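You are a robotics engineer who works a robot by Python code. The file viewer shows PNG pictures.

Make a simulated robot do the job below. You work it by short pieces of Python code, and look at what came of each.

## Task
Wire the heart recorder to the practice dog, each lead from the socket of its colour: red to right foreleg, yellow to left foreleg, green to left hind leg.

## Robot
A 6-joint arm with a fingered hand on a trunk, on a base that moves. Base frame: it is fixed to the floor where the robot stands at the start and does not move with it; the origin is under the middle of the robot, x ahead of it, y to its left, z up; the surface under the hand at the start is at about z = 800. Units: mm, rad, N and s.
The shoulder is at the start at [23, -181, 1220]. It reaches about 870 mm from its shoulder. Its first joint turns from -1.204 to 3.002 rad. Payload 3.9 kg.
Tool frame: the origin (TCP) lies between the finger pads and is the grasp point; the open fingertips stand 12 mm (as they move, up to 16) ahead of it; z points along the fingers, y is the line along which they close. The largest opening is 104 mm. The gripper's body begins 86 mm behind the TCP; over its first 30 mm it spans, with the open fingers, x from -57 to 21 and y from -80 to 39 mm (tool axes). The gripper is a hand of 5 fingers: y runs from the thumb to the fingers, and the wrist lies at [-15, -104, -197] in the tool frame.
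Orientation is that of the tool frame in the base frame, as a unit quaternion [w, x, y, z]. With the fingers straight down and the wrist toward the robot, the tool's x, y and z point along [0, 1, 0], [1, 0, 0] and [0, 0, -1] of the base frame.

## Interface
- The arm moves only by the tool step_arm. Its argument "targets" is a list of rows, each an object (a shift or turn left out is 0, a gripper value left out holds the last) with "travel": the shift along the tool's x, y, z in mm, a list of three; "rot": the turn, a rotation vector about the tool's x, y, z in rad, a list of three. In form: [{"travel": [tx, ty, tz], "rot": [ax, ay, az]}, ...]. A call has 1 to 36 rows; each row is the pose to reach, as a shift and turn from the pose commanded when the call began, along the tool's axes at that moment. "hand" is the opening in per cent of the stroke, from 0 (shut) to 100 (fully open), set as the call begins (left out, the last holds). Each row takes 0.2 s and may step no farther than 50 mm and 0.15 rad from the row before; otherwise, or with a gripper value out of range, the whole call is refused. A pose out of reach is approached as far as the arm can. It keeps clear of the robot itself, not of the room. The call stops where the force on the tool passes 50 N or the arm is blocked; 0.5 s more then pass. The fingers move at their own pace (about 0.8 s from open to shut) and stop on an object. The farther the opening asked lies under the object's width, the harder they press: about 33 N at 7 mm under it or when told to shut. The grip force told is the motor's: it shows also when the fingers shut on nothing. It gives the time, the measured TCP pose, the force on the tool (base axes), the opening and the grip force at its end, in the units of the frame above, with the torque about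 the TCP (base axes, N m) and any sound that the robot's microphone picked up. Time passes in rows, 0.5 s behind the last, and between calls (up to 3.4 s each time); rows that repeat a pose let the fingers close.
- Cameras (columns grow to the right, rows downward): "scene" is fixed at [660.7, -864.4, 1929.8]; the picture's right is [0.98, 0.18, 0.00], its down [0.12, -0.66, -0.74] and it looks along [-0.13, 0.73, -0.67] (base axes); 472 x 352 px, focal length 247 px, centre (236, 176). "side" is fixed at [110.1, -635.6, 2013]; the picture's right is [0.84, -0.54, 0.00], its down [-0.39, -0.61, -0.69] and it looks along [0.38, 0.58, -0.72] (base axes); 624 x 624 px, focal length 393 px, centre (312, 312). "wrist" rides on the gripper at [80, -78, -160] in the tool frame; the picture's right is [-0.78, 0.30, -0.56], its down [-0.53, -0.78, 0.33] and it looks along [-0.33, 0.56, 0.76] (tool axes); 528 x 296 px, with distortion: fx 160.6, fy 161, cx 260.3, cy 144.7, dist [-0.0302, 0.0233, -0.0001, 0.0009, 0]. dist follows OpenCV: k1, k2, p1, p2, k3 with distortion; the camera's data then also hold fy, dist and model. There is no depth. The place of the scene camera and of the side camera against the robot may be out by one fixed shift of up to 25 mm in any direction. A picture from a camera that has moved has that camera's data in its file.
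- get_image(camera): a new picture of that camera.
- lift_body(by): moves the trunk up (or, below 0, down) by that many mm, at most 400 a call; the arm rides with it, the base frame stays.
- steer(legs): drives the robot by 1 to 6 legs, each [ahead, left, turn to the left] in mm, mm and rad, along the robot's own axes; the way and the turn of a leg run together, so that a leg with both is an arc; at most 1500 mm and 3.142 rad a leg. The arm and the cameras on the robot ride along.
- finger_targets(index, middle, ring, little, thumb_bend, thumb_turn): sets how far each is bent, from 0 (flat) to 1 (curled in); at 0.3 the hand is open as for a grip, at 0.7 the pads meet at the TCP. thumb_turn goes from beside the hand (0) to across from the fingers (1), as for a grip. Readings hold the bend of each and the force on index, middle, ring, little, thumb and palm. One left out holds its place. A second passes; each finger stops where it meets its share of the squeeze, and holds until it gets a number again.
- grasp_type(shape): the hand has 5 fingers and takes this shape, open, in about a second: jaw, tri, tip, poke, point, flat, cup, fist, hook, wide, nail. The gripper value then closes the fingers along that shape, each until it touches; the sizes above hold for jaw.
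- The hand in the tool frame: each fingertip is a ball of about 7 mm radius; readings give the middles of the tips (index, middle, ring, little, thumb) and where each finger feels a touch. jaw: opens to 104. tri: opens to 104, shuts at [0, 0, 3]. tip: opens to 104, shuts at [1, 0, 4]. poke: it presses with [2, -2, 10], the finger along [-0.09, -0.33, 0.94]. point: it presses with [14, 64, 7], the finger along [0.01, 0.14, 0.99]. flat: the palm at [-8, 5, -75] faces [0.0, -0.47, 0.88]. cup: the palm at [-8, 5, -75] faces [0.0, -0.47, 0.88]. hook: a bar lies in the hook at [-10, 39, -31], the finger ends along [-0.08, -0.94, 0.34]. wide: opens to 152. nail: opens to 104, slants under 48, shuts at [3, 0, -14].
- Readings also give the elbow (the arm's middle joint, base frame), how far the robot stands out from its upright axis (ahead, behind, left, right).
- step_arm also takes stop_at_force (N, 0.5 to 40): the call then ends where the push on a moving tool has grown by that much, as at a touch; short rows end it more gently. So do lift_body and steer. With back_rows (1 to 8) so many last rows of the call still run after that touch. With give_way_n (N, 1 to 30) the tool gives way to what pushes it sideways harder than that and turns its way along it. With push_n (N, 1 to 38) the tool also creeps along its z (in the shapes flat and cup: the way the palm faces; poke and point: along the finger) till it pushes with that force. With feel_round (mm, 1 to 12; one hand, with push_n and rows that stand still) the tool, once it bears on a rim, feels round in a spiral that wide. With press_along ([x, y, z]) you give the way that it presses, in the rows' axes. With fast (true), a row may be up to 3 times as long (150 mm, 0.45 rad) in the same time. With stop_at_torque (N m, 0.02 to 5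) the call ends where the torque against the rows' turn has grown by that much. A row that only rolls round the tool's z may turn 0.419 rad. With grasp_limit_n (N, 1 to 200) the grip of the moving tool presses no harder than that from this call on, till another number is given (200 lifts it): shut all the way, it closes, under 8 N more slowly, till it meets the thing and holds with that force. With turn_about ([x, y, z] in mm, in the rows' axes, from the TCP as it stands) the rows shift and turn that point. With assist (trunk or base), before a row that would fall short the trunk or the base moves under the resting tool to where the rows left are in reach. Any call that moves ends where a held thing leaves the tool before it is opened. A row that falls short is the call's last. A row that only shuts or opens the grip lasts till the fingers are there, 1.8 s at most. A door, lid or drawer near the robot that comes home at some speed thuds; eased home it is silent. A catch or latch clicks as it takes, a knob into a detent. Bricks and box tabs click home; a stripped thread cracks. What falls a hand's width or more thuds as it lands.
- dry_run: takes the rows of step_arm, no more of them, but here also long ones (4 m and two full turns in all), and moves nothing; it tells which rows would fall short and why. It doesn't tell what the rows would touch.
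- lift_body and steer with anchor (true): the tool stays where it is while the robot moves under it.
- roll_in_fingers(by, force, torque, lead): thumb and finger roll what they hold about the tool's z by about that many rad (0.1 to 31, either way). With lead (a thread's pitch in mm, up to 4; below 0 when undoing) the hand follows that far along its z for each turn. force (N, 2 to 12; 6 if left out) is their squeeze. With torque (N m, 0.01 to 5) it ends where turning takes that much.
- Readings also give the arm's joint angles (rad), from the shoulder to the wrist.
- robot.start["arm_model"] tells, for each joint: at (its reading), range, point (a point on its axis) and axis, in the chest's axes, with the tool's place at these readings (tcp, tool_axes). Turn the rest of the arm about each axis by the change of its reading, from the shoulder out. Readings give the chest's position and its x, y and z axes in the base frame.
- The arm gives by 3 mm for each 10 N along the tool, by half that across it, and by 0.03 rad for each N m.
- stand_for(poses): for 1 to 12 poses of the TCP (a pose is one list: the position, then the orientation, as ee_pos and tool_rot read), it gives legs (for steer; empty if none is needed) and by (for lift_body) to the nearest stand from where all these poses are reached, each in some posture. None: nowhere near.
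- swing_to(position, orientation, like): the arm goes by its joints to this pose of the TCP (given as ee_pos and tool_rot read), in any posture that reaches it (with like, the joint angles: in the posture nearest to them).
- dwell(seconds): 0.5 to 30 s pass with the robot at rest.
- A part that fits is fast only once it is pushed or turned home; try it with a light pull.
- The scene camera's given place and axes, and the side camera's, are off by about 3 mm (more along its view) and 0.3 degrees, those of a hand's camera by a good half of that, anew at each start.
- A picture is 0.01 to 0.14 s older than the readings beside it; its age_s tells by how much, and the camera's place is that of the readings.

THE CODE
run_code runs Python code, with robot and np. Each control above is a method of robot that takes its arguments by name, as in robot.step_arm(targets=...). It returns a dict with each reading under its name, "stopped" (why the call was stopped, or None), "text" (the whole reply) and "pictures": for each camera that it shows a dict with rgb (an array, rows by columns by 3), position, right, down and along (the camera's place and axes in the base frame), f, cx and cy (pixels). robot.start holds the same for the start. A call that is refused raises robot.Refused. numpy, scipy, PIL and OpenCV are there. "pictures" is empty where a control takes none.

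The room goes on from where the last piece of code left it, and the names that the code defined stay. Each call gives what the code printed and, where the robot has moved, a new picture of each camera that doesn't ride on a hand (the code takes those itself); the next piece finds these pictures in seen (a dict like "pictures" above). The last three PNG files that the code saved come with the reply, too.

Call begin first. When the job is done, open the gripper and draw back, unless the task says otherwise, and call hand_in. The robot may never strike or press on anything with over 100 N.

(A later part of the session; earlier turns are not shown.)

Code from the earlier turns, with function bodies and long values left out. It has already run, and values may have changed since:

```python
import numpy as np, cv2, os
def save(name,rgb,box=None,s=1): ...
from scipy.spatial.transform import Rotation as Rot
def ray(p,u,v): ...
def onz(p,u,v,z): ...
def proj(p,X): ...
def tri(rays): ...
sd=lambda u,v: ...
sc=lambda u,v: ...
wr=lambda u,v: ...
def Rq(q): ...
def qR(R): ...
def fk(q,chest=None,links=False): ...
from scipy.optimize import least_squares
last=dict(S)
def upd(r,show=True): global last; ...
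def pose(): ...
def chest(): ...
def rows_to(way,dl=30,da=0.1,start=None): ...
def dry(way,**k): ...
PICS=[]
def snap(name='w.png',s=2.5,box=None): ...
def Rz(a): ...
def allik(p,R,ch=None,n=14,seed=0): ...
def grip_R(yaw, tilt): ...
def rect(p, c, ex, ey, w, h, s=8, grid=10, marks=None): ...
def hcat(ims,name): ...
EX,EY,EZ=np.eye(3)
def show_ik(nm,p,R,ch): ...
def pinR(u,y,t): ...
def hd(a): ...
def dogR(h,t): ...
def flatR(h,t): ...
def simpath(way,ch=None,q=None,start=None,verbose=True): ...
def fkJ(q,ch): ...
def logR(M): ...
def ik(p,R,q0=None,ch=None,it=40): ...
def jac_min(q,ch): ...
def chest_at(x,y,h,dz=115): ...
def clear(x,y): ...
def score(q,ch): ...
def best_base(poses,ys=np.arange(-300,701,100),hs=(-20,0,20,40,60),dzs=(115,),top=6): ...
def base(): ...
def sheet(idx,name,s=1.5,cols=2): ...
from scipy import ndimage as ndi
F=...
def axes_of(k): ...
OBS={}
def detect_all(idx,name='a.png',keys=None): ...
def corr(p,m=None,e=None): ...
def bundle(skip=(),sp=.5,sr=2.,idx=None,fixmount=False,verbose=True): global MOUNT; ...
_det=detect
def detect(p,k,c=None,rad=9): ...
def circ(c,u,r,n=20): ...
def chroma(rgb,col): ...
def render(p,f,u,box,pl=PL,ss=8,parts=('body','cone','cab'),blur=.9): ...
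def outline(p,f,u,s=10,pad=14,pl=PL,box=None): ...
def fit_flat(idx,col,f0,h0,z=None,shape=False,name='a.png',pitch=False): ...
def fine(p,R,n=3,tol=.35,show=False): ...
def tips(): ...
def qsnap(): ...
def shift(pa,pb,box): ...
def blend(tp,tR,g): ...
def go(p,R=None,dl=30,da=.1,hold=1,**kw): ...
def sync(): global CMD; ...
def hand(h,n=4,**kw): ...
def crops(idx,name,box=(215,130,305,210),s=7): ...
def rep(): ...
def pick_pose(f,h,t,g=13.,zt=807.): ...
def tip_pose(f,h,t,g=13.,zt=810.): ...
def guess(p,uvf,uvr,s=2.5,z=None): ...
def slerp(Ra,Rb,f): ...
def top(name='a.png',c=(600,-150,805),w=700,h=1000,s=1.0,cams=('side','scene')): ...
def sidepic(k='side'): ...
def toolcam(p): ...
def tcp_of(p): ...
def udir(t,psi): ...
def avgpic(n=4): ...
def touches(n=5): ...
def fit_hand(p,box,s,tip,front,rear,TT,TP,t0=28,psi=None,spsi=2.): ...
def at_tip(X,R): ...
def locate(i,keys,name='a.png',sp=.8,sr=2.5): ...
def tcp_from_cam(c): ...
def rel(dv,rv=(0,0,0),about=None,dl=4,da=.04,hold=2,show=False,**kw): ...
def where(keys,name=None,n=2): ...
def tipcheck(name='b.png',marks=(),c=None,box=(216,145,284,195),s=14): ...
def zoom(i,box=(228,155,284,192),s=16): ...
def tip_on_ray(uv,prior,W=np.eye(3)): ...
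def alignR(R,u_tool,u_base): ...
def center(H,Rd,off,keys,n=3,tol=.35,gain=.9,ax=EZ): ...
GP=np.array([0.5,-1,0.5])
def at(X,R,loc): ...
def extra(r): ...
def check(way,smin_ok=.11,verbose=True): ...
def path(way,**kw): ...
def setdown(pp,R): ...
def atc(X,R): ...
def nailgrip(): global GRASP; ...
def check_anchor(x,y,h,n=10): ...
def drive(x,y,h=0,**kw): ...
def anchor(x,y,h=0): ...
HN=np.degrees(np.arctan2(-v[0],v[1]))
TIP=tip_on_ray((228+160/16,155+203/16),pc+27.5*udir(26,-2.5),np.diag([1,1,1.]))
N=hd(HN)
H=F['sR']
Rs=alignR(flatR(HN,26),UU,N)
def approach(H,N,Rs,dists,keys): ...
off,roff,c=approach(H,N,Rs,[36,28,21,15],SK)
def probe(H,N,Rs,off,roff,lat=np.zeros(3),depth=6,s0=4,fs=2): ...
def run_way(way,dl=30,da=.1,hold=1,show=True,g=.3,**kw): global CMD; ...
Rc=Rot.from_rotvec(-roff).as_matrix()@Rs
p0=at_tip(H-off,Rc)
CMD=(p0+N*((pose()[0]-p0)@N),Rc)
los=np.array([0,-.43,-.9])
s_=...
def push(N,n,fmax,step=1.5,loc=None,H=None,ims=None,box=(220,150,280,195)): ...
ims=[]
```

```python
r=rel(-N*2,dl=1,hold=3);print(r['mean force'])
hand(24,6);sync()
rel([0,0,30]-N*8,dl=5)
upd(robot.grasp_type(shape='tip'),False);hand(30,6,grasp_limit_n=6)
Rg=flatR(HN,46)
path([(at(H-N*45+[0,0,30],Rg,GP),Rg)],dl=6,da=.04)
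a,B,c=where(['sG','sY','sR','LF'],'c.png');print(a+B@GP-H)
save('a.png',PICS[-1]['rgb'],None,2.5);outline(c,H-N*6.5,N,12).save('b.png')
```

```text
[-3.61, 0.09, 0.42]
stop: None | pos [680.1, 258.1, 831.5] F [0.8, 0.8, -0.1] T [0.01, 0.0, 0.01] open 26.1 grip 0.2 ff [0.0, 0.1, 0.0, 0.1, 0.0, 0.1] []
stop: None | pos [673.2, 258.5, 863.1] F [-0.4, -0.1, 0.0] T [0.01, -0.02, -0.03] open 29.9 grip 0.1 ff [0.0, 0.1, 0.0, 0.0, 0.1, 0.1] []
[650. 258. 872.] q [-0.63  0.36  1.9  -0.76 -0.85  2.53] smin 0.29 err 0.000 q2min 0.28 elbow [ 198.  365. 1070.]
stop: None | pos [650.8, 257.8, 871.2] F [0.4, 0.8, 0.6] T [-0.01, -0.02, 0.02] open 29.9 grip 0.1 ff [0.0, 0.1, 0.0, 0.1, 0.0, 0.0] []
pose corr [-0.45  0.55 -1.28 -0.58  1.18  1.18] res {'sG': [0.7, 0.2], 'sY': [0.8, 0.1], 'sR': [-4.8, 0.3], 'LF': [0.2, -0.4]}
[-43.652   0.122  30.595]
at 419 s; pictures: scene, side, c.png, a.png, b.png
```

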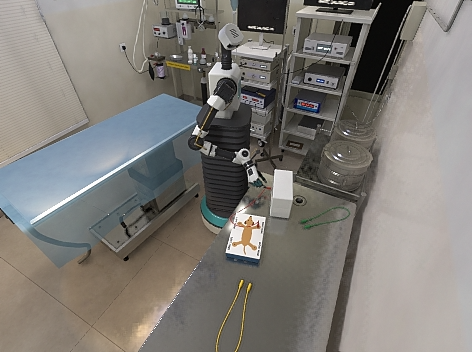

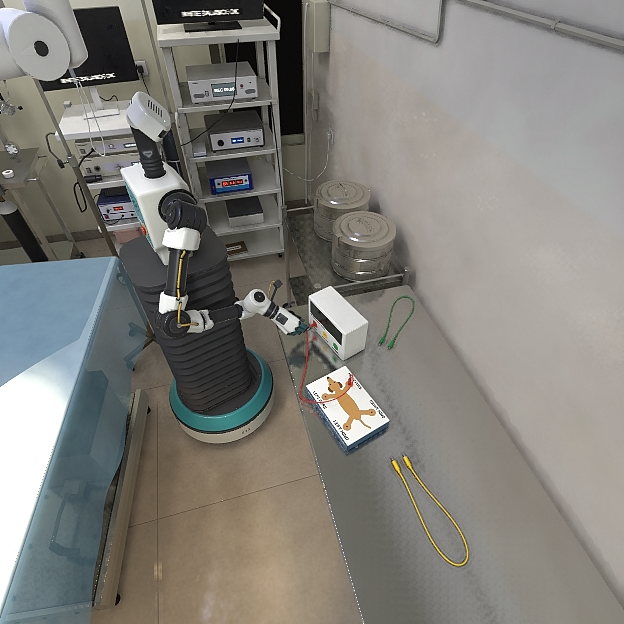

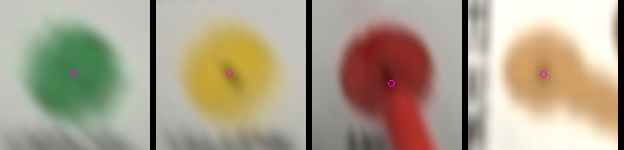

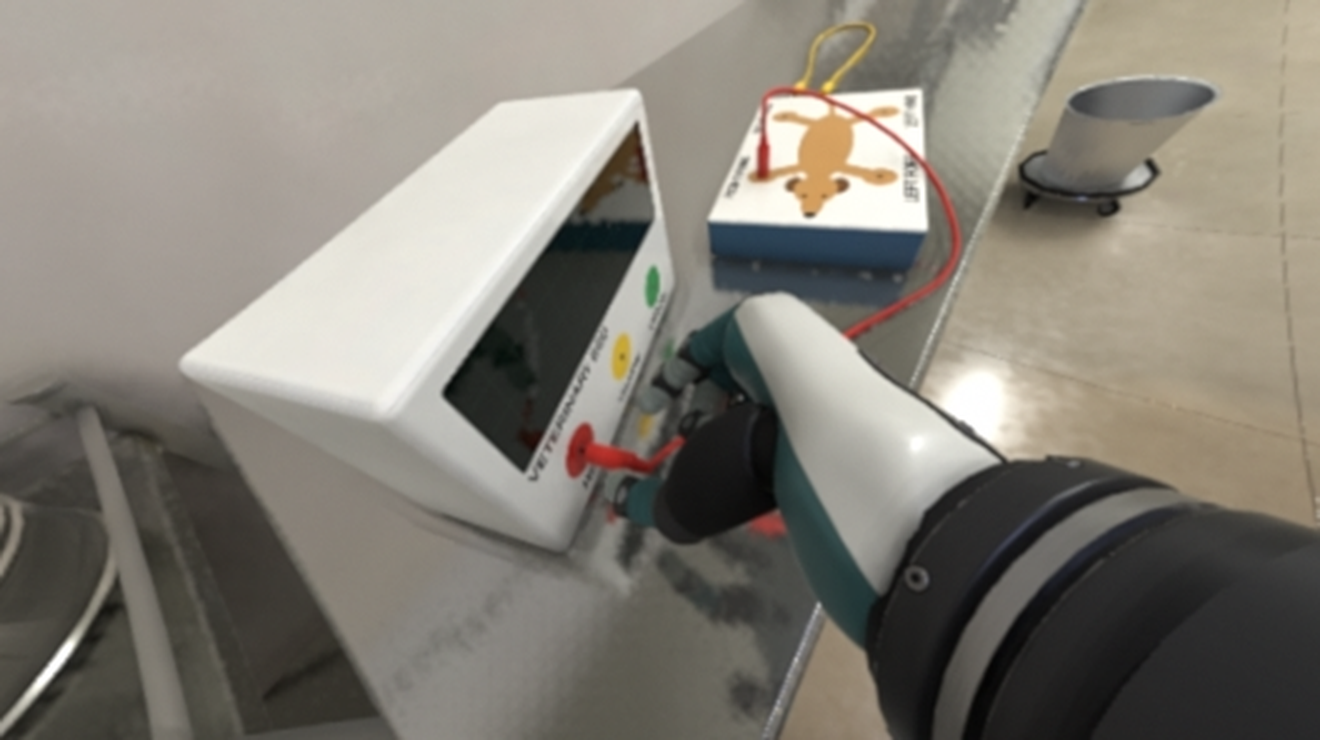

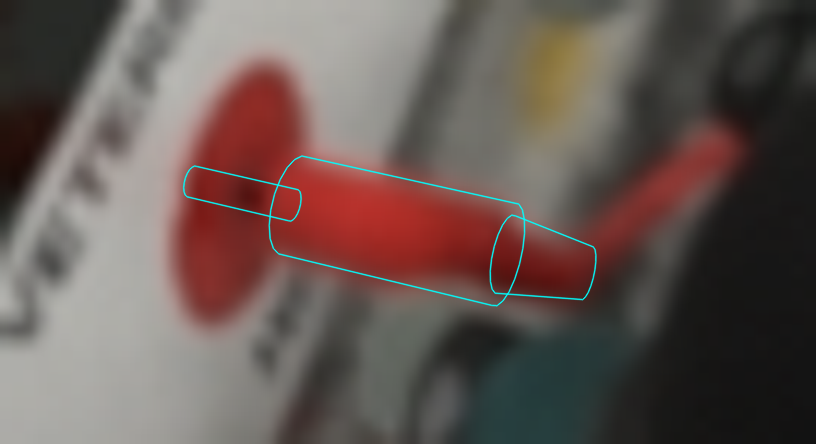

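```python
K2=['sG','sY','LF']
tgt=H-N*23.5+[0,0,-.7]
go(at(tgt+[0,0,20],Rg,GP),Rg,dl=5,g=0,hold=2,show=False)
a,B,c=where(K2);e=a+B@GP-tgt-[0,0,20];print(e)
r=rel(np.array([0,0,-20])-e*.7,dl=3,stop_at_force=3,show=True)
a,B,c=where(K2);print(a+B@GP-tgt)
ims=[outline(c,H-N*6.5,N,7,box=(225,145,295,200))]
r=hand(0,9,grasp_limit_n=6);print(r.get('touch'),r['mean force'])
r=hand(0,6,grasp_limit_n=25);print(r.get('touch'),r['mean force'])
avgpic(2);ims.append(zoom(len(PICS)-1,(225,145,295,200),7));hcat(ims,'b.png')
```

```text
pose corr [-0.64  0.36 -0.14 -0.82 -0.96  0.97] res {'sG': [-0.1, -0.1], 'sY': [-0.4, 0.1], 'LF': [0.2, 0.1]}
[-0.218  0.576  0.565]
stop: None | pos [672.0, 257.4, 842.3] F [0.3, -0.4, -0.1] T [0.01, -0.04, -0.02] open 29.9 grip 0.1 ff [0.0, 0.1, 0.1, 0.0, 0.0, 0.0] []
pose corr [-0.36  0.86 -0.31 -0.83  0.07 -0.16] res {'sG': [0.1, -0.2], 'sY': [-0.4, 0.6], 'LF': [0.1, -0.1]}
[ 0.769 -0.443 -0.466]
stop: None | pos [671.8, 257.7, 842.1] F [-0.8, 1.5, 0.1] T [-0.03, -0.04, 0.01] open 5.6 grip 6.0 ff [5.5, 0.0, 0.0, 0.0, 5.6, 0.0] []
[[2.5, 5.0, 3.8], None, None, None, [2.6, -5.6, 2.3]] [0.29, 0.5, -0.02]
stop: None | pos [671.0, 256.4, 840.2] F [-1.5, 1.9, -1.1] T [-0.01, 0.02, 0.0] open 3.5 grip 12.7 ff [8.5, 0.1, 0.1, 0.0, 10.8, 0.0] []
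[[2.8, 3.6, 2.0], None, None, None, [1.7, -6.0, 0.1]] [-0.07, 0.52, -0.11]
at 427 s; pictures: scene, side, b.png
```

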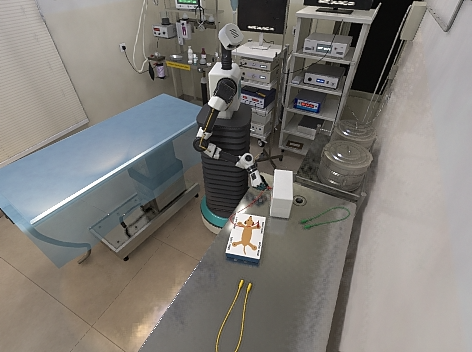

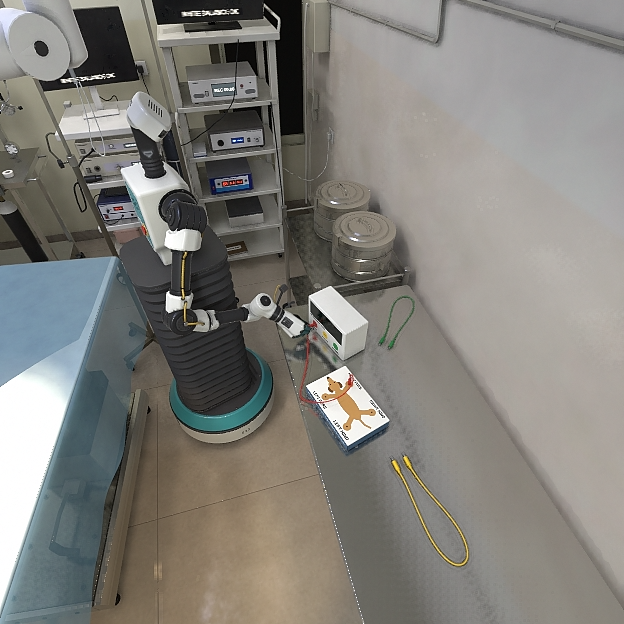

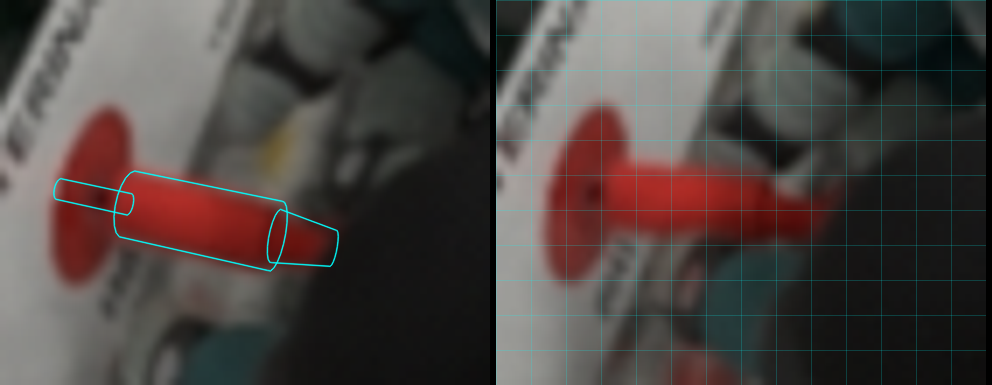

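```python
r=rel([0,1.6,-.7],dl=.8,hold=4);print(r['mean force']);avgpic(2);ims=[zoom(len(PICS)-1,(225,145,295,200),6)]
ims2=[];sn=push(N,9,11.5,loc=GP,H=H,ims=ims2,box=(225,145,290,200));hcat(ims+ims2[-3:],'b.png');print(sn)
```

```text
[-1.24, -1.67, -3.58]
pt-hole [-22.6  -0.8  -3. ] None F [-4.13, -1.03, -3.63] [21.6, 20.8] 3.8 [[4.0, 3.8, 1.2], [3.6, -4.6, -2.3]] []
pt-hole [-22.8  -0.7  -3.6] None F [-6.07, -0.79, -1.83] [20.6, 20.5] 4.1 [[3.6, 3.9, 0.5], [2.0, -5.2, -2.3]] []
pt-hole [-21.7  -0.   -4.3] None F [-8.4, 0.35, -2.05] [19.7, 21.2] 4.1 [[3.7, 4.3, 0.2], [1.9, -5.5, -3.6]] []
pt-hole [-18.6   0.3  -4.9] None F [-7.27, 2.4, -2.66] [19.3, 20.7] 4.2 [[3.9, 3.8, -2.1], [1.1, -4.4, -6.7]] []
pt-hole [-18.2  -0.1  -4.9] None F [-7.47, 1.7, -2.83] [19.6, 19.9] 4.2 [[4.0, 4.1, -1.9], [1.2, -3.3, -6.3]] []
pt-hole [-16.4  -0.1  -4.6] None F [-7.79, 0.38, -1.87] [19.7, 18.4] 4.1 [[3.1, 2.7, -2.7], [-0.4, -1.6, -6.1]] []
pt-hole [-15.2   1.2  -5.7] None F [-7.52, 0.31, -2.22] [19.6, 0.0] 4.1 [[3.4, 3.3, -1.9]] []
pt-hole [-12.4   0.3  -5.8] None F [-6.26, 1.32, -2.71] [0.0, 20.1] 2.7 [[-1.3, -3.3, -7.2]] []
pt-hole [-12.2   1.8  -6. ] None F [-6.81, 0.85, -2.81] [0.0, 20.1] 2.7 [[-1.4, -2.9, -7.2]] []
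False
at 442 s; pictures: scene, side, b.png
```

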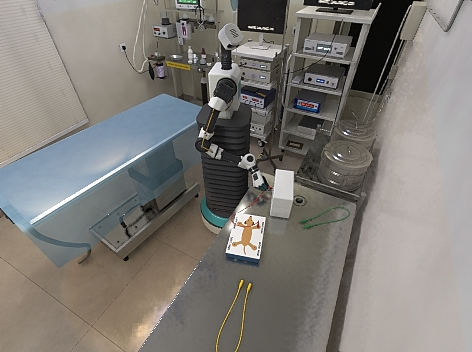

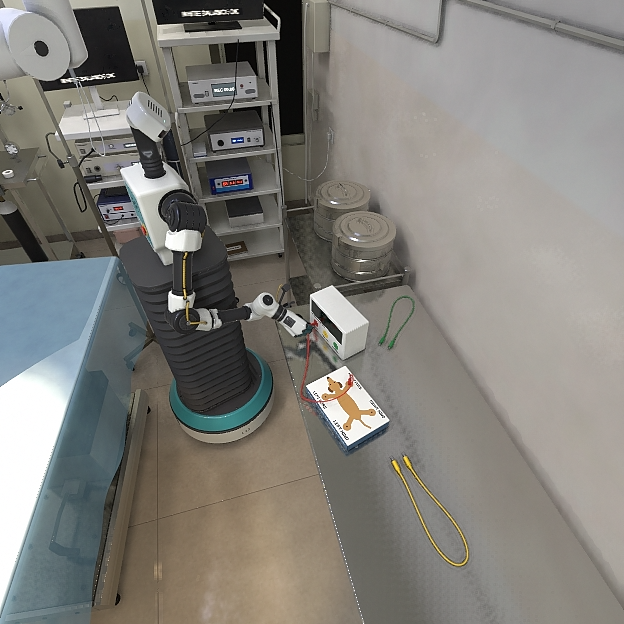

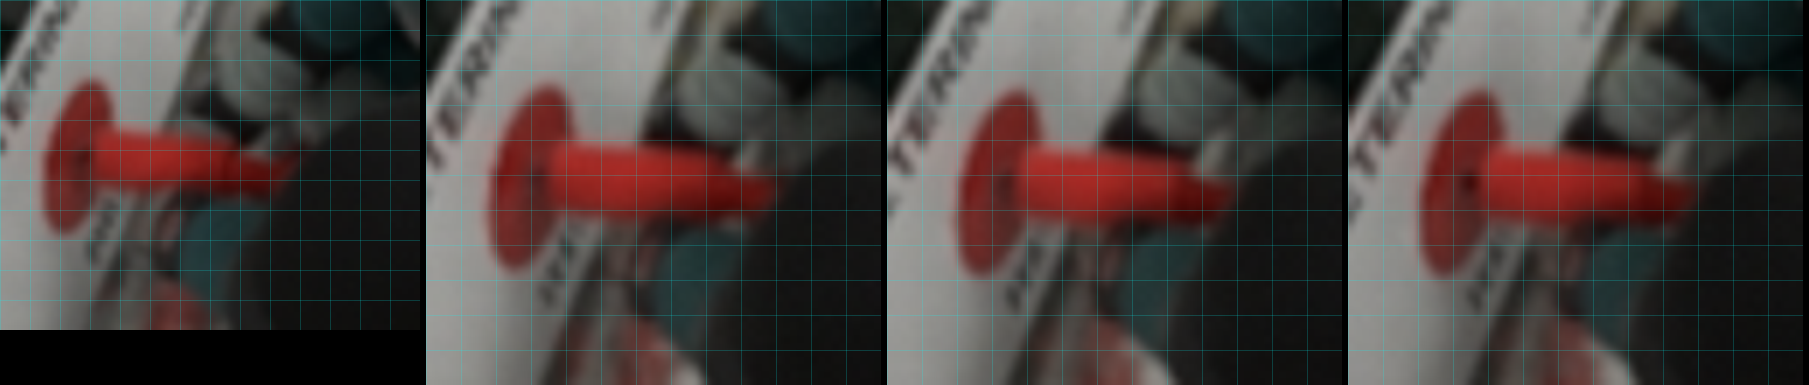

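```python
r=rel(-N*3,dl=1,hold=3);print(r['mean force'])
hand(30,6,grasp_limit_n=6);sync()
rel([0,0,35]-N*25,dl=5)
avgpic(2);i1=len(PICS)-1
detect_all([i1],'c.png',['sG','sY','sR','LF'])
for k in ('sG','sY','sR'):
    print(k,onz(corr(PICS[i1]),*OBS[(i1,k)],841.9)-F[k])
save('a.png',PICS[-1]['rgb'],None,2.5);outline(corr(PICS[-1]),H-N*6.5,N,12).save('b.png')
```

```text
[-3.28, -0.5, -4.13]
stop: None | pos [681.2, 260.3, 833.4] F [-0.5, 0.0, 1.7] T [-0.02, 0.03, -0.01] open 32.8 grip 0.1 ff [0.0, 1.6, 0.0, 0.0, 0.0, 0.0] []
sG [1.241 2.707 0.048]
sY [ 2.816  2.651 -0.019]
sR [0.655 1.978 0.061]
at 449 s; pictures: scene, side, c.png, a.png, b.png
```

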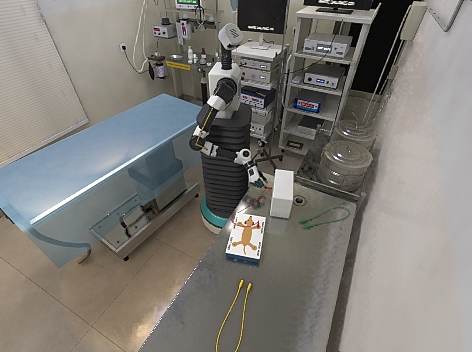

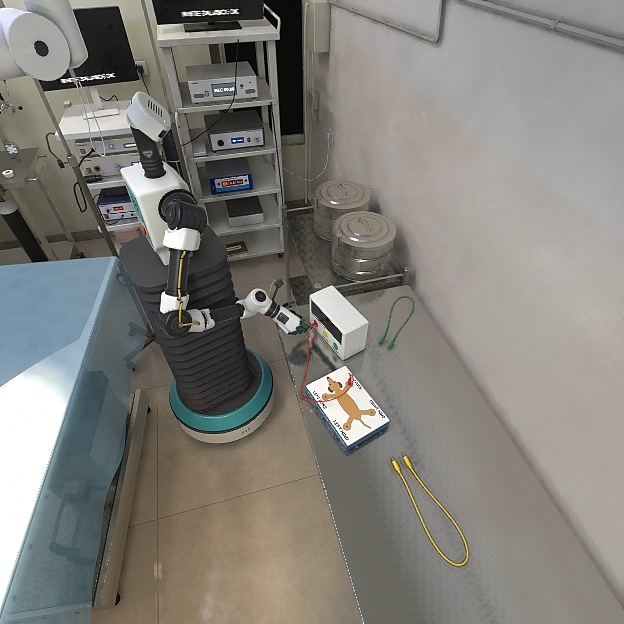

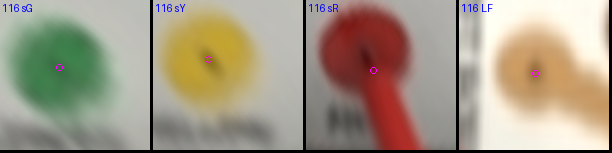

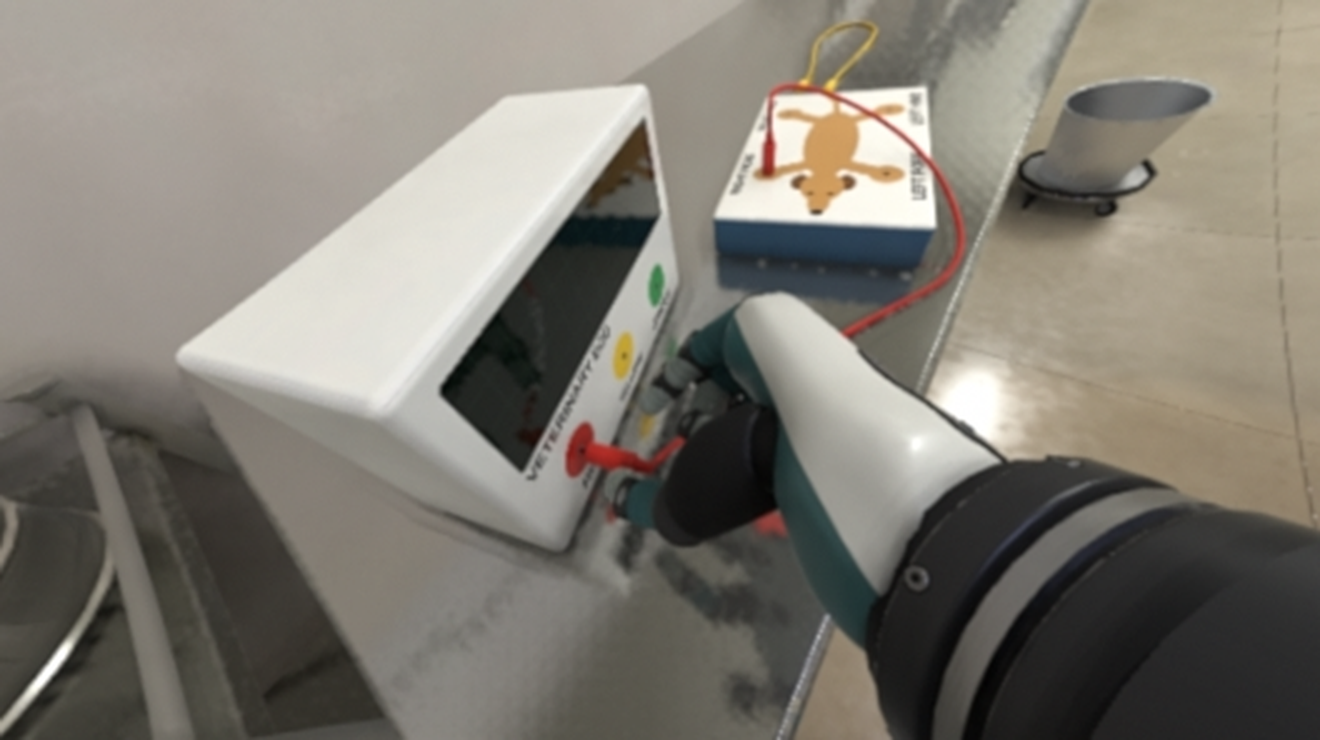

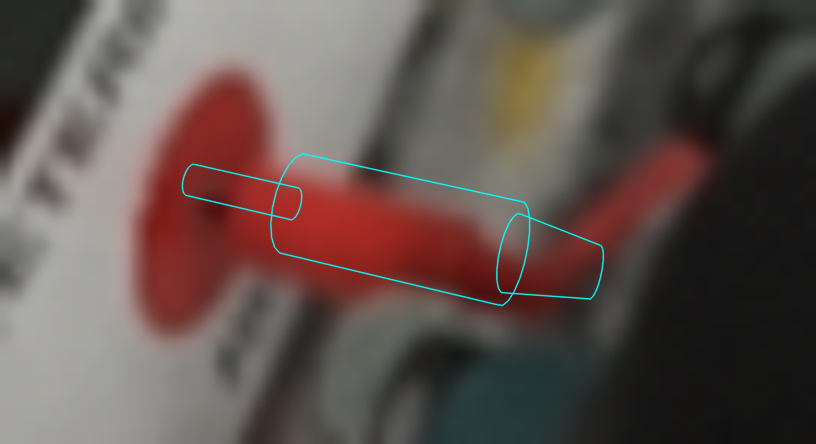

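```python
F0={k:v.copy() for k,v in F.items()}
def axes_of(k): return (EX,EY) if k[0]!='s' else (hd(HN-90),EZ)
_det_old=_det
RD=15.7
def _det(p,k,c=None,rad=9):
    if k[0]!='s': return _det_old(p,k,c,rad)
    c=F[k] if c is None else c;ex,ey=axes_of(k);s=4;W=64
    uv=proj(p,c)[0]
    if (c-p['position'])@p['along']<30 or not(8<uv[0]<520 and 8<uv[1]<288): return None,None
    im=np.asarray(rect(p,c,ex,ey,W,W,s,0)).astype(float)
    ch={'sG':im[...,1]-(im[...,0]+im[...,2])/2,'sY':(im[...,0]+im[...,1])/2-im[...,2],'sR':im[...,0]-(im[...,1]+im[...,2])/2}[k]
    hi=np.percentile(ch,92);lo=np.percentile(ch,35)
    if hi-lo<14:return None,None
    m=ndi.binary_fill_holes(ch>(hi+lo)/2);lb,n=ndi.label(m);m=lb==(np.argmax(np.bincount(lb.ravel())[1:])+1)
    yy,xx=np.nonzero(m&~ndi.binary_erosion(m));U=(xx+.5)/s-W/2;V=W/2-(yy+.5)/s
    best=None
    for u0,v0 in [(0,0),(4,0),(-4,0),(0,4),(0,-4)]:
        f=lambda x:np.r_[np.hypot(U-x[0],V-x[1])-x[2],(x[2]-RD)*3]
        s_=least_squares(f,[u0,v0,RD],loss='cauchy',f_scale=.8)
        if best is None or s_.cost<best.cost:best=s_
    X=c+best.x[0]*ex+best.x[1]*ey
    return proj(p,X)[0],rect(p,c,ex,ey,50,50,3,0,[X])
def refit_rec(idx,name='c.png'):
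    global HN,N
    for it in range(2):
        detect_all(idx,name,['sG','sY','sR'])
        ob={(i,k):OBS[(i,k)] for i in idx for k in ('sG','sY','sR') if (i,k) in OBS}
        def pos(x): return {k:np.array([x[0],x[1],F0['sY'][2]])+hd(x[2]+90)*o for k,o in (('sG',-70.07),('sY',0),('sR',70.15))}
        def f(x):
            Pq=pos(x);E=x[3:].reshape(-1,6)
            return np.r_[np.concatenate([(proj(corr(PICS[i],None,E[idx.index(i)]),Pq[k])[0]-uv)/.25 for (i,k),uv in ob.items()]),(E/np.array([.7]*3+[2.]*3)).ravel()]
        s=least_squares(f,np.r_[F['sY'][:2],HN,np.zeros(6*len(idx))],loss='soft_l1',f_scale=1.5)
        F.update(pos(s.x));HN=s.x[2];N=hd(HN)
    print('recorder',s.x[:3].round(2),'moved',{k:(F[k]-F0[k])[:2].round(1).tolist() for k in ('sG','sY','sR')},'rms',np.sqrt((s.fun[:2*len(ob)]**2).mean()).round(2))
idx=[i1]
for dv,t in [([-25,0,15],46),([-10,-25,10],40)]:
    path([(CMD[0]+np.array(dv,float),flatR(HN,t))],dl=8,da=.04,show=False);avgpic(2);idx.append(len(PICS)-1)
refit_rec(idx)
```

```text
[631. 260. 883.] q [-0.7   0.38  1.97 -0.76 -0.87  2.56] smin 0.29 err 0.000 q2min 0.36 elbow [ 179.  356. 1082.]
[621. 235. 894.] q [-0.75  0.54  2.05 -0.57 -1.01  2.5 ] smin 0.28 err 0.000 q2min 0.46 elbow [ 183.  309. 1108.]
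recorder [699.63 191.14  -0.3 ] moved {'sG': [1.5, 1.6], 'sY': [3.1, 1.7], 'sR': [4.6, 1.6]} rms 0.25
at 452 s; pictures: scene, side, c.png
```

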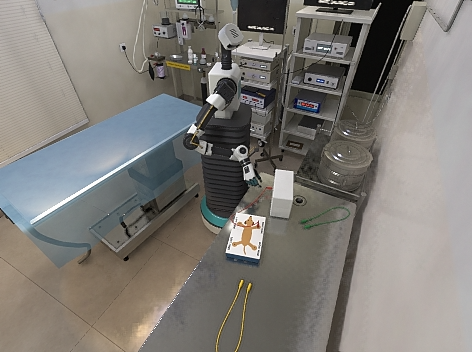

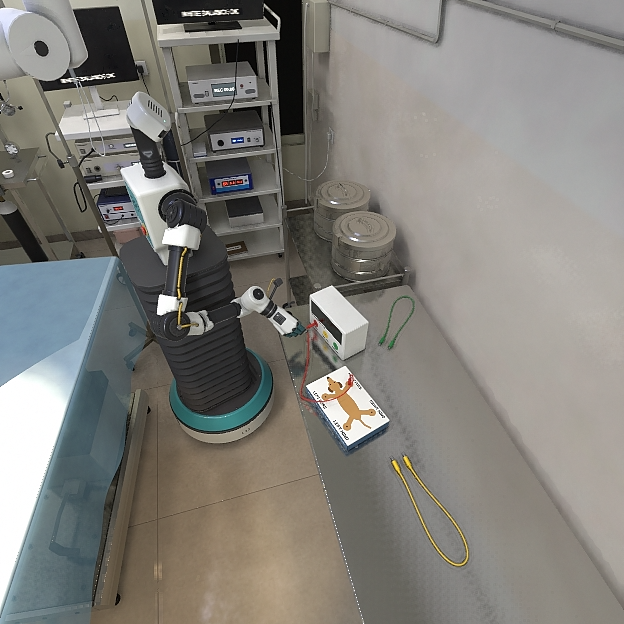

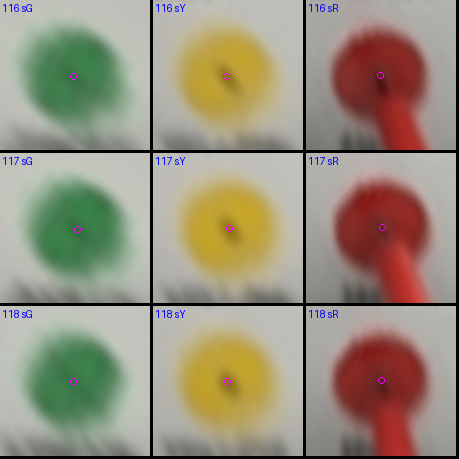

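```python
H=F['sR'];GP=np.array([0.7,-1.2,3.5]);Rg=flatR(HN,40);K3=['sG','sY','sR','LF']
tgt=H-N*23+[0,0,-.3]
def servo(tgt,Rg,loc,keys,offs,stop=None):
    E=[];off=np.zeros(3)
    for o in offs:
        tg=tgt+np.array(o,float)-off;way=[(at(tg,Rg,loc),Rg)];assert check(way,verbose=False)
        kw={'stop_at_force':stop} if stop else {}
        r=go(*way[0],dl=4,da=.04,g=0,hold=2,show=False,**kw)
        if r['stopped']:print('STOPPED',r['stopped']);return None
        a,B,c=where(keys);E.append(a+B@loc-tg);off=np.mean(E[-3:],0);print('  err',(a+B@loc-tgt-o).round(2))
    return c
c=servo(tgt,Rg,GP,K3,[[-10,0,35],[-3,0,20],[0,0,8],[0,0,0]])
ims=[outline(c,H-N*6,N,8,box=(225,145,295,200))]
r=hand(0,10,grasp_limit_n=5);print(r.get('touch'),r['mean force'],r['fingertips'])
r=hand(0,5,grasp_limit_n=14);print(r.get('touch'),r['mean force'])
a,B,c=where(K3);ims.append(outline(c,H-N*6,N,8,box=(225,145,295,200)));hcat(ims,'b.png')
```

```text
pose corr [-1.36 -0.05 -0.98  1.47 -1.5  -0.31] res {'sG': [-0.4, -0.2], 'sY': [-0.1, -0.2], 'sR': [-0.2, 0.5], 'LF': [0.3, -0.2]}
  err [0.82 0.11 0.23]
pose corr [-0.24  0.78 -0.47 -0.7  -0.52 -1.65] res {'sG': [-1.1, 0.4], 'sY': [-0.1, -0.9], 'sR': [0.5, 0.9], 'LF': [0.3, -0.2]}
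  err [ 0.15 -0.29  0.97]
pose corr [-0.46 -0.36 -0.28  0.89 -2.05  0.74] res {'sG': [-0.7, -0.7], 'sY': [-0.4, -0.8], 'sR': [0.5, 0.6], 'LF': [0.3, 0.5]}
  err [ 0.3  -0.03 -0.1 ]
pose corr [-0.12  0.13 -0.16 -0.35 -0.07  1.  ] res {'sG': [-0.7, 0.1], 'sY': [-0.3, -0.6], 'sR': [0.4, 0.2], 'LF': [0.5, 0.3]}
  err [0.43 0.8  0.86]
stop: None | pos [674.4, 259.5, 845.5] F [-1.2, -0.8, 0.5] T [0.0, 0.0, -0.01] open 4.7 grip 4.7 ff [5.8, 0.1, 0.0, 0.1, 5.4, 0.0] []
[[0.8, 4.8, 5.5], None, None, None, [0.3, -7.8, 3.5]] [-0.21, -0.24, 0.64] [[1.4, 8.5, 4.8], [-8.3, -2.5, -56.7], [-24.6, -5.3, -63.9], [-35.7, -6.5, -68.6], [0.2, -12.0, 2.5]]
stop: None | pos [673.3, 259.8, 844.3] F [-2.8, -3.1, 0.4] T [0.02, 0.05, -0.1] open 5.3 grip 14.4 ff [14.6, 0.0, 0.1, 0.0, 12.3, 0.1] []
[[4.5, 5.5, 5.6], None, None, None, [1.3, -7.2, 2.8]] [-1.15, -1.51, 0.46]
pose corr [-0.41  0.19  0.13 -0.69 -0.39  0.11] res {'sG': [-0.8, 0.9], 'sY': [-0.4, -0.5], 'sR': [0.5, -0.1], 'LF': [0.4, 0.0]}
at 463 s; pictures: scene, side, b.png
```

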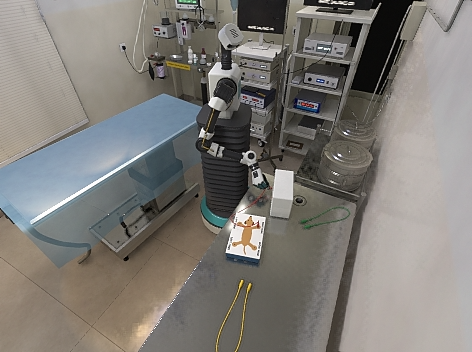

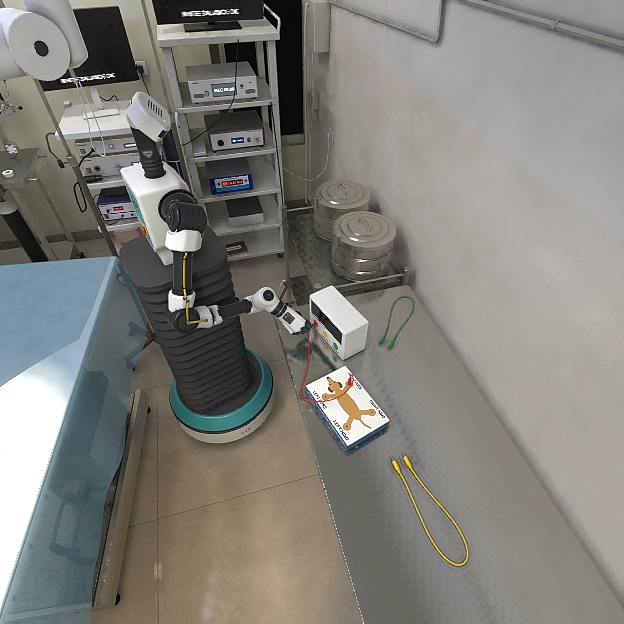

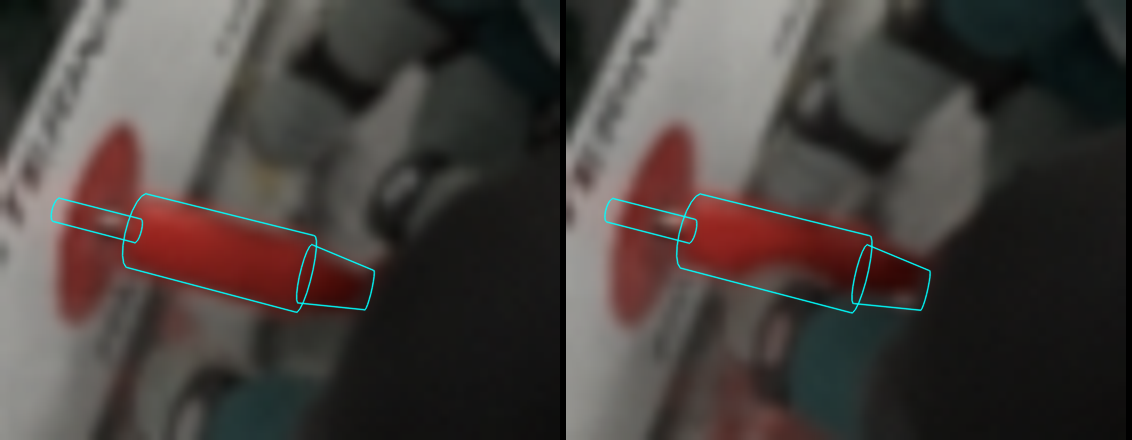

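```python
def wrench(n=6):
    Fs=[];Ts=[];Tp=[];Tc=[]
    for _ in range(n):
        r=upd(robot.step_arm(targets=[{}]*2),False);Fs.append(r['mean force']);Ts.append(r['wrist_torque']);Tp.append(np.array(r['fingertips'])[[0,4]])
        if r.get('touch') and r['touch'][0] and r['touch'][4]:Tc.append([r['touch'][0],r['touch'][4]])
    Fm,Tm=np.mean(Fs,0),np.mean(Ts,0)*1000;a,B=pose()
    print('F',Fm.round(2),'T(Nmm)',Tm.round(0),'T at hole',(Tm+np.cross(a-H,Fm)).round(0),'tips',np.mean(Tp,0).round(1).tolist(),'touch',np.mean(Tc,0).round(1).tolist() if Tc else None,last['finger forces'][::4]);return Fm,Tm
wrench()
hand(0,5,grasp_limit_n=8);wrench()
a,B,c=where(K3);outline(c,H-N*6,N,10,box=(225,145,295,200)).save('b.png')
```

```text
F [-1.94 -0.66  0.16] T(Nmm) [-10.  22.  -5.] T at hole [-7. 18. 10.] tips [[2.4, 9.4, 4.5], [1.4, -11.9, 3.1]] touch [[2.2, 5.0, 4.9], [0.8, -7.7, 4.2]] [13.5, 14.0]
stop: None | pos [674.6, 260.2, 846.1] F [-1.3, 0.8, 1.0] T [-0.01, 0.01, 0.01] open 4.1 grip 7.5 ff [8.8, 0.0, 0.0, 0.0, 8.9, 0.1] []
F [-1.46  0.21  0.33] T(Nmm) [ 7.  3. 15.] T at hole [5. 6. 8.] tips [[2.7, 9.1, 4.6], [1.2, -12.9, 2.8]] touch [[0.9, 5.1, 5.0], [1.0, -7.0, 4.1]] [8.8, 9.0]
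pose corr [-0.49  0.38 -0.   -0.79 -1.21 -0.17] res {'sG': [-0.7, 0.0], 'sY': [-0.4, -0.0], 'sR': [0.5, 0.1], 'LF': [0.3, 0.1]}
at 471 s; pictures: scene, side, b.png
```

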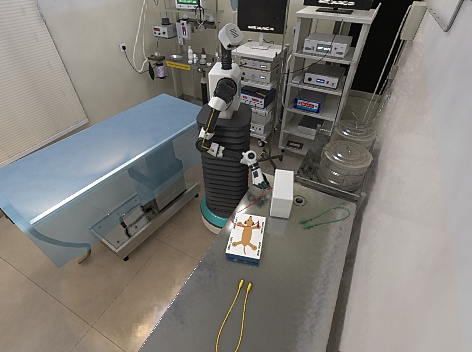

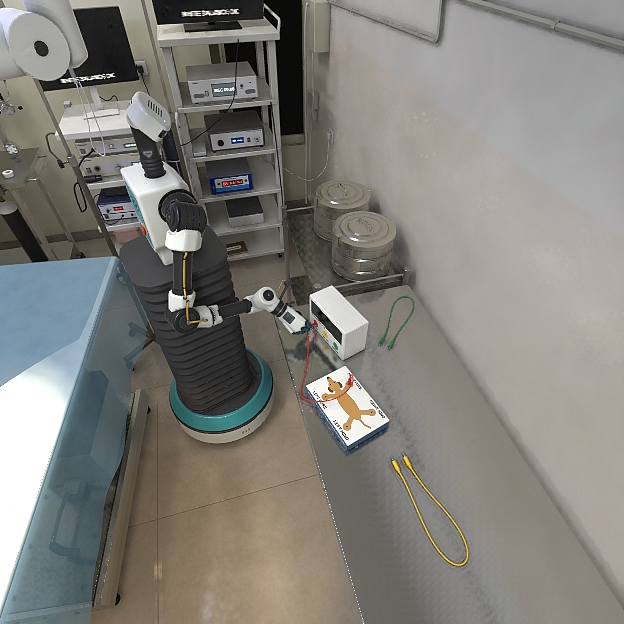

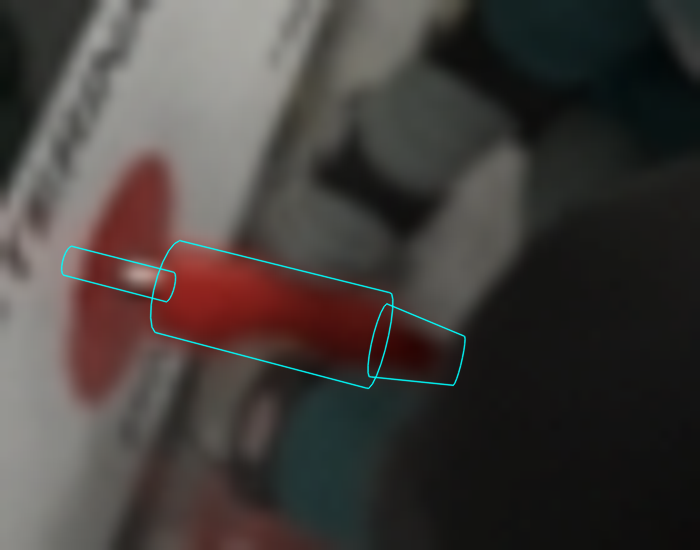

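```python
hand(0,3,grasp_limit_n=12)
def jab(N,s,backs=0):
    global CMD
    v=CMD[1].T@N;rows=[{'travel':(v*s).tolist()}]*2+([{'travel':(v*(s-backs)).tolist()}] if backs else [])
    r=upd(robot.step_arm(targets=rows));CMD=(CMD[0]+N*(s-backs),CMD[1]) if not r['stopped'] else pose();print(extra(r),r.get('touch'));return r
r=jab(N,15);wrench(3)
avgpic(2);c=corr(PICS[-1]);outline(c,H,N,10,box=(225,145,295,200)).save('b.png')
```

```text
stop: None | pos [675.0, 260.3, 846.1] F [0.1, 0.3, 0.8] T [0.02, -0.03, 0.02] open 4.5 grip 11.7 ff [12.0, 0.1, 0.0, 0.0, 11.8, 0.0] []
stop: None | pos [682.1, 260.0, 845.4] F [-16.0, -0.2, 5.4] T [0.01, 0.08, -0.06] open 6.0 grip 11.8 ff [14.5, 0.0, 0.0, 0.0, 13.7, 0.1] []
[] [[0.6, 4.6, 4.5], None, None, None, [-3.9, -6.3, 1.9]]
F [-15.56  -0.91   4.2 ] T(Nmm) [  3.  67. -40.] T at hole [  0.  87. -48.] tips [[1.1, 9.0, 4.0], [-4.5, -11.8, 1.3]] touch [[0.9, 4.7, 4.9], [-3.4, -6.7, 1.7]] [14.3, 12.6]
at 474 s; pictures: scene, side, b.png
```

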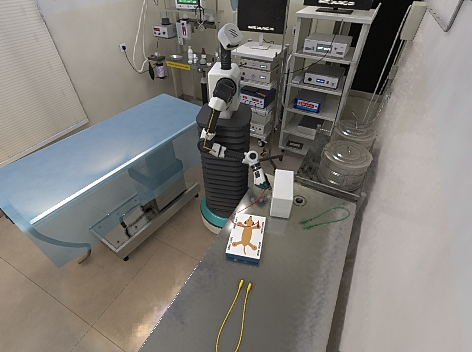

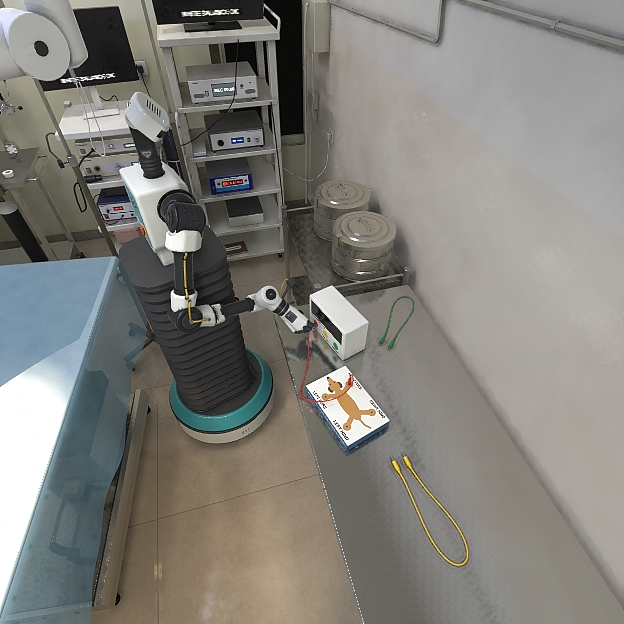

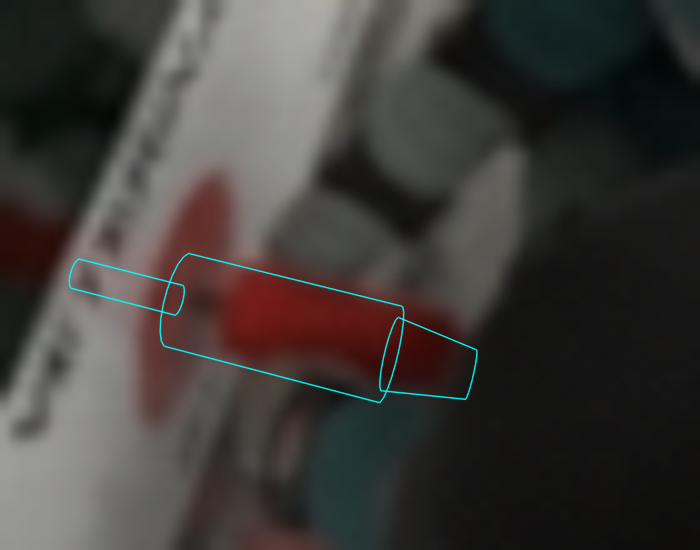

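```python
def meas(n=4):
    Fs=[];Ts=[];ex=[]
    for _ in range(n):
        r=upd(robot.step_arm(targets=[{}]*2),False);Fs.append(r['mean force']);Ts.append(r['wrist_torque']);ex+=extra(r)
    Fm,Tm=np.mean(Fs,0),np.mean(Ts,0)*1000;a,B=pose();return Fm,Tm+np.cross(a-(H+N*3),Fm),ex
def seat(N,ftarget,n=10,ims=None,box=(225,145,290,200),lever=24.,loc=None):
    snapped=False
    for k in range(n):
        Fm,M,ex=meas(3);fa=-Fm@N
        eq=np.cross(M,-N)/lever   # side force that stands for the moment
        fl=Fm+N*fa;lat=np.clip((.6*eq+.4*fl)*.45,-1.3,1.3);lat-=N*(lat@N)
        ax=np.clip((ftarget-fa)*.5,-2.5,1.5)*(1 if np.linalg.norm(eq)<2 or fa>ftarget else .3)
        r=rel(lat+N*ax,dl=1,hold=2);ex+=extra(r)
        print('push %.1f side'%fa,fl.round(1),'M',M.round(0),'step',(lat+N*ax).round(1),'pos',(pose()[0]+pose()[1]@loc-H).round(1),np.array(r['fingertips'])[[0,4]].tolist(),r['finger forces'][::4],ex)
        if ims is not None: avgpic(1);ims.append(zoom(len(PICS)-1,box,7))
        if ex:snapped=True;break
        if r['stopped']:print(r['stopped']);break
    return snapped
ims=[];sn=seat(N,11,6,ims,loc=GP);hcat(ims[-4:],'b.png')
```

```text
push 14.8 side [-0.  -2.   3.9] M [ -3.  83. -33.] step [-1.9  0.   1.3] pos [-12.9  -0.1   1.1] [[1.1, 9.0, 4.0], [-2.7, -12.9, 1.8]] [13.5, 12.2] []
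push 9.1 side [-0.  -1.   1.3] M [  8.  36. -37.] step [0.3 0.2 0.6] pos [-14.6  -0.    1.3] [[1.1, 9.0, 4.0], [-3.3, -12.1, 2.1]] [12.5, 11.7] []
push 9.9 side [-0.  -1.   1.1] M [ 19.  26. -26.] step [0.5 0.1 0.5] pos [-14.2   1.1   1.7] [[0.9, 8.5, 5.4], [-3.3, -12.1, 2.1]] [12.4, 11.6] []
push 8.9 side [-0.  -1.4 -0.2] M [ 5.  7. -9.] step [ 1.  -0.2  0. ] pos [-13.9   0.8   1.6] [[0.9, 8.5, 5.4], [-3.3, -12.1, 2.1]] [12.2, 12.6] []
push 10.2 side [0.  0.3 0.5] M [ -5.  11. -24.] step [0.4 0.3 0.2] pos [-13.9   0.8   1.6] [[0.9, 8.5, 5.4], [-3.3, -12.1, 2.1]] [11.9, 12.7] []
push 9.9 side [0.  0.4 0.6] M [-22.   3. -17.] step [0.5 0.3 0.1] pos [-13.    0.1   2.4] [[0.9, 8.5, 5.4], [-3.8, -11.6, 1.1]] [12.4, 12.1] []
at 488 s; pictures: scene, side, b.png
```

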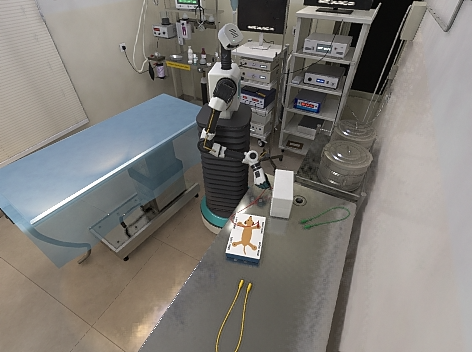

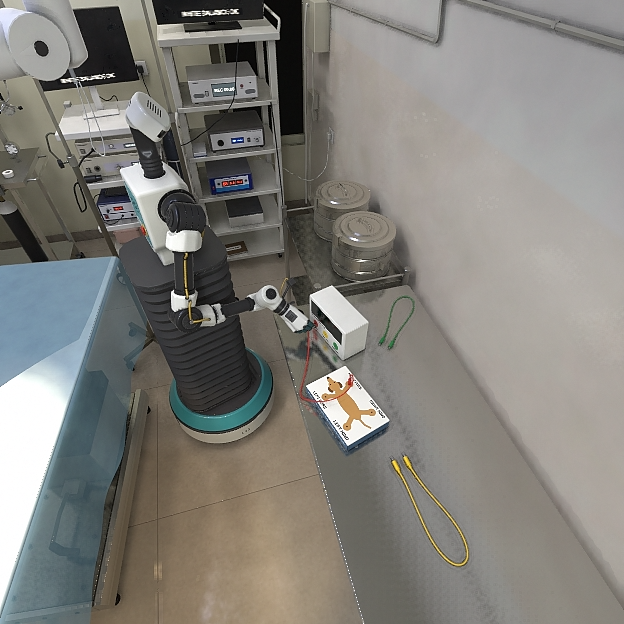

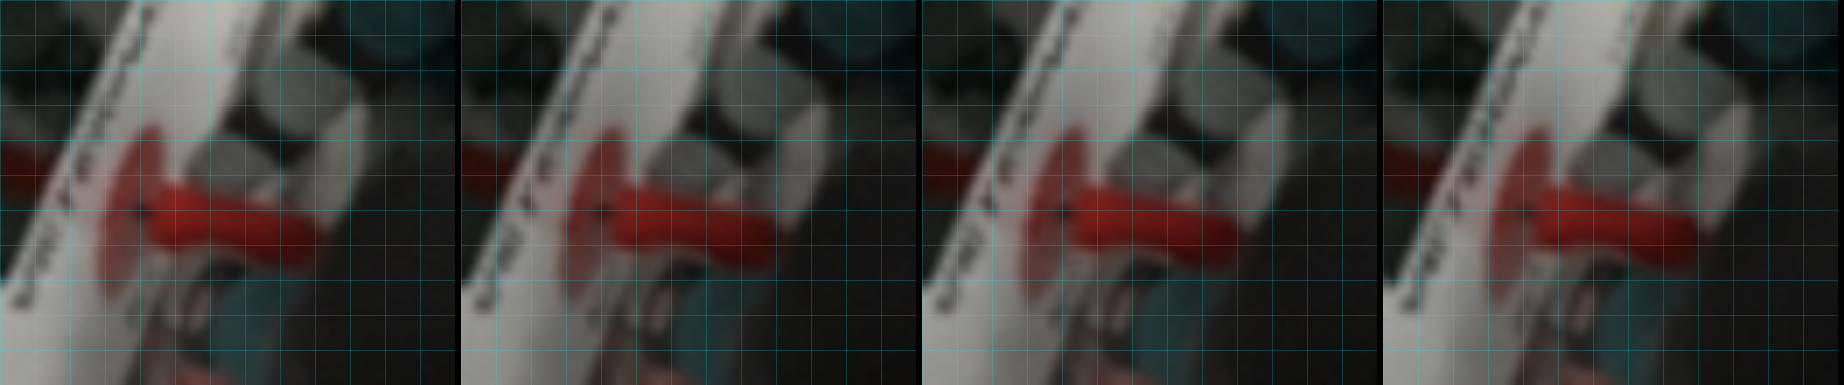

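```python
ims=[];sn=seat(N,13.5,6,ims,loc=GP);hcat(ims[-4:],'b.png');print(sn)
```

```text
push 10.8 side [-0.  -0.3 -0.3] M [ 11.  10. -63.] step [0.4 0.7 0.1] pos [-12.7   0.5   2.3] [[0.7, 10.2, 5.0], [-3.8, -11.6, 1.1]] [13.7, 13.5] []
push 10.3 side [-0.  -0.5  0.1] M [ -8. -16. -58.] step [ 0.5  0.6 -0.2] pos [-12.6   1.4   1.3] [[0.7, 10.2, 5.0], [-3.4, -11.0, 1.3]] [14.2, 13.3] []
push 11.6 side [-0.  -1.2  0.9] M [ -6.  33. -20.] step [1.  0.  0.5] pos [-9.2  1.2  2.6] [[0.7, 10.2, 5.0], [-2.6, -10.9, 2.1]] [13.7, 12.3] []
push 8.0 side [-0.  -1.8 -0.8] M [-12. -15. -41.] step [ 1.5  0.1 -0.3] pos [-9.6  0.3  2.1] [[0.7, 10.2, 5.0], [-2.6, -10.9, 2.1]] [14.0, 12.2] ['heard: snap']
True
at 497 s; pictures: scene, side, b.png
```

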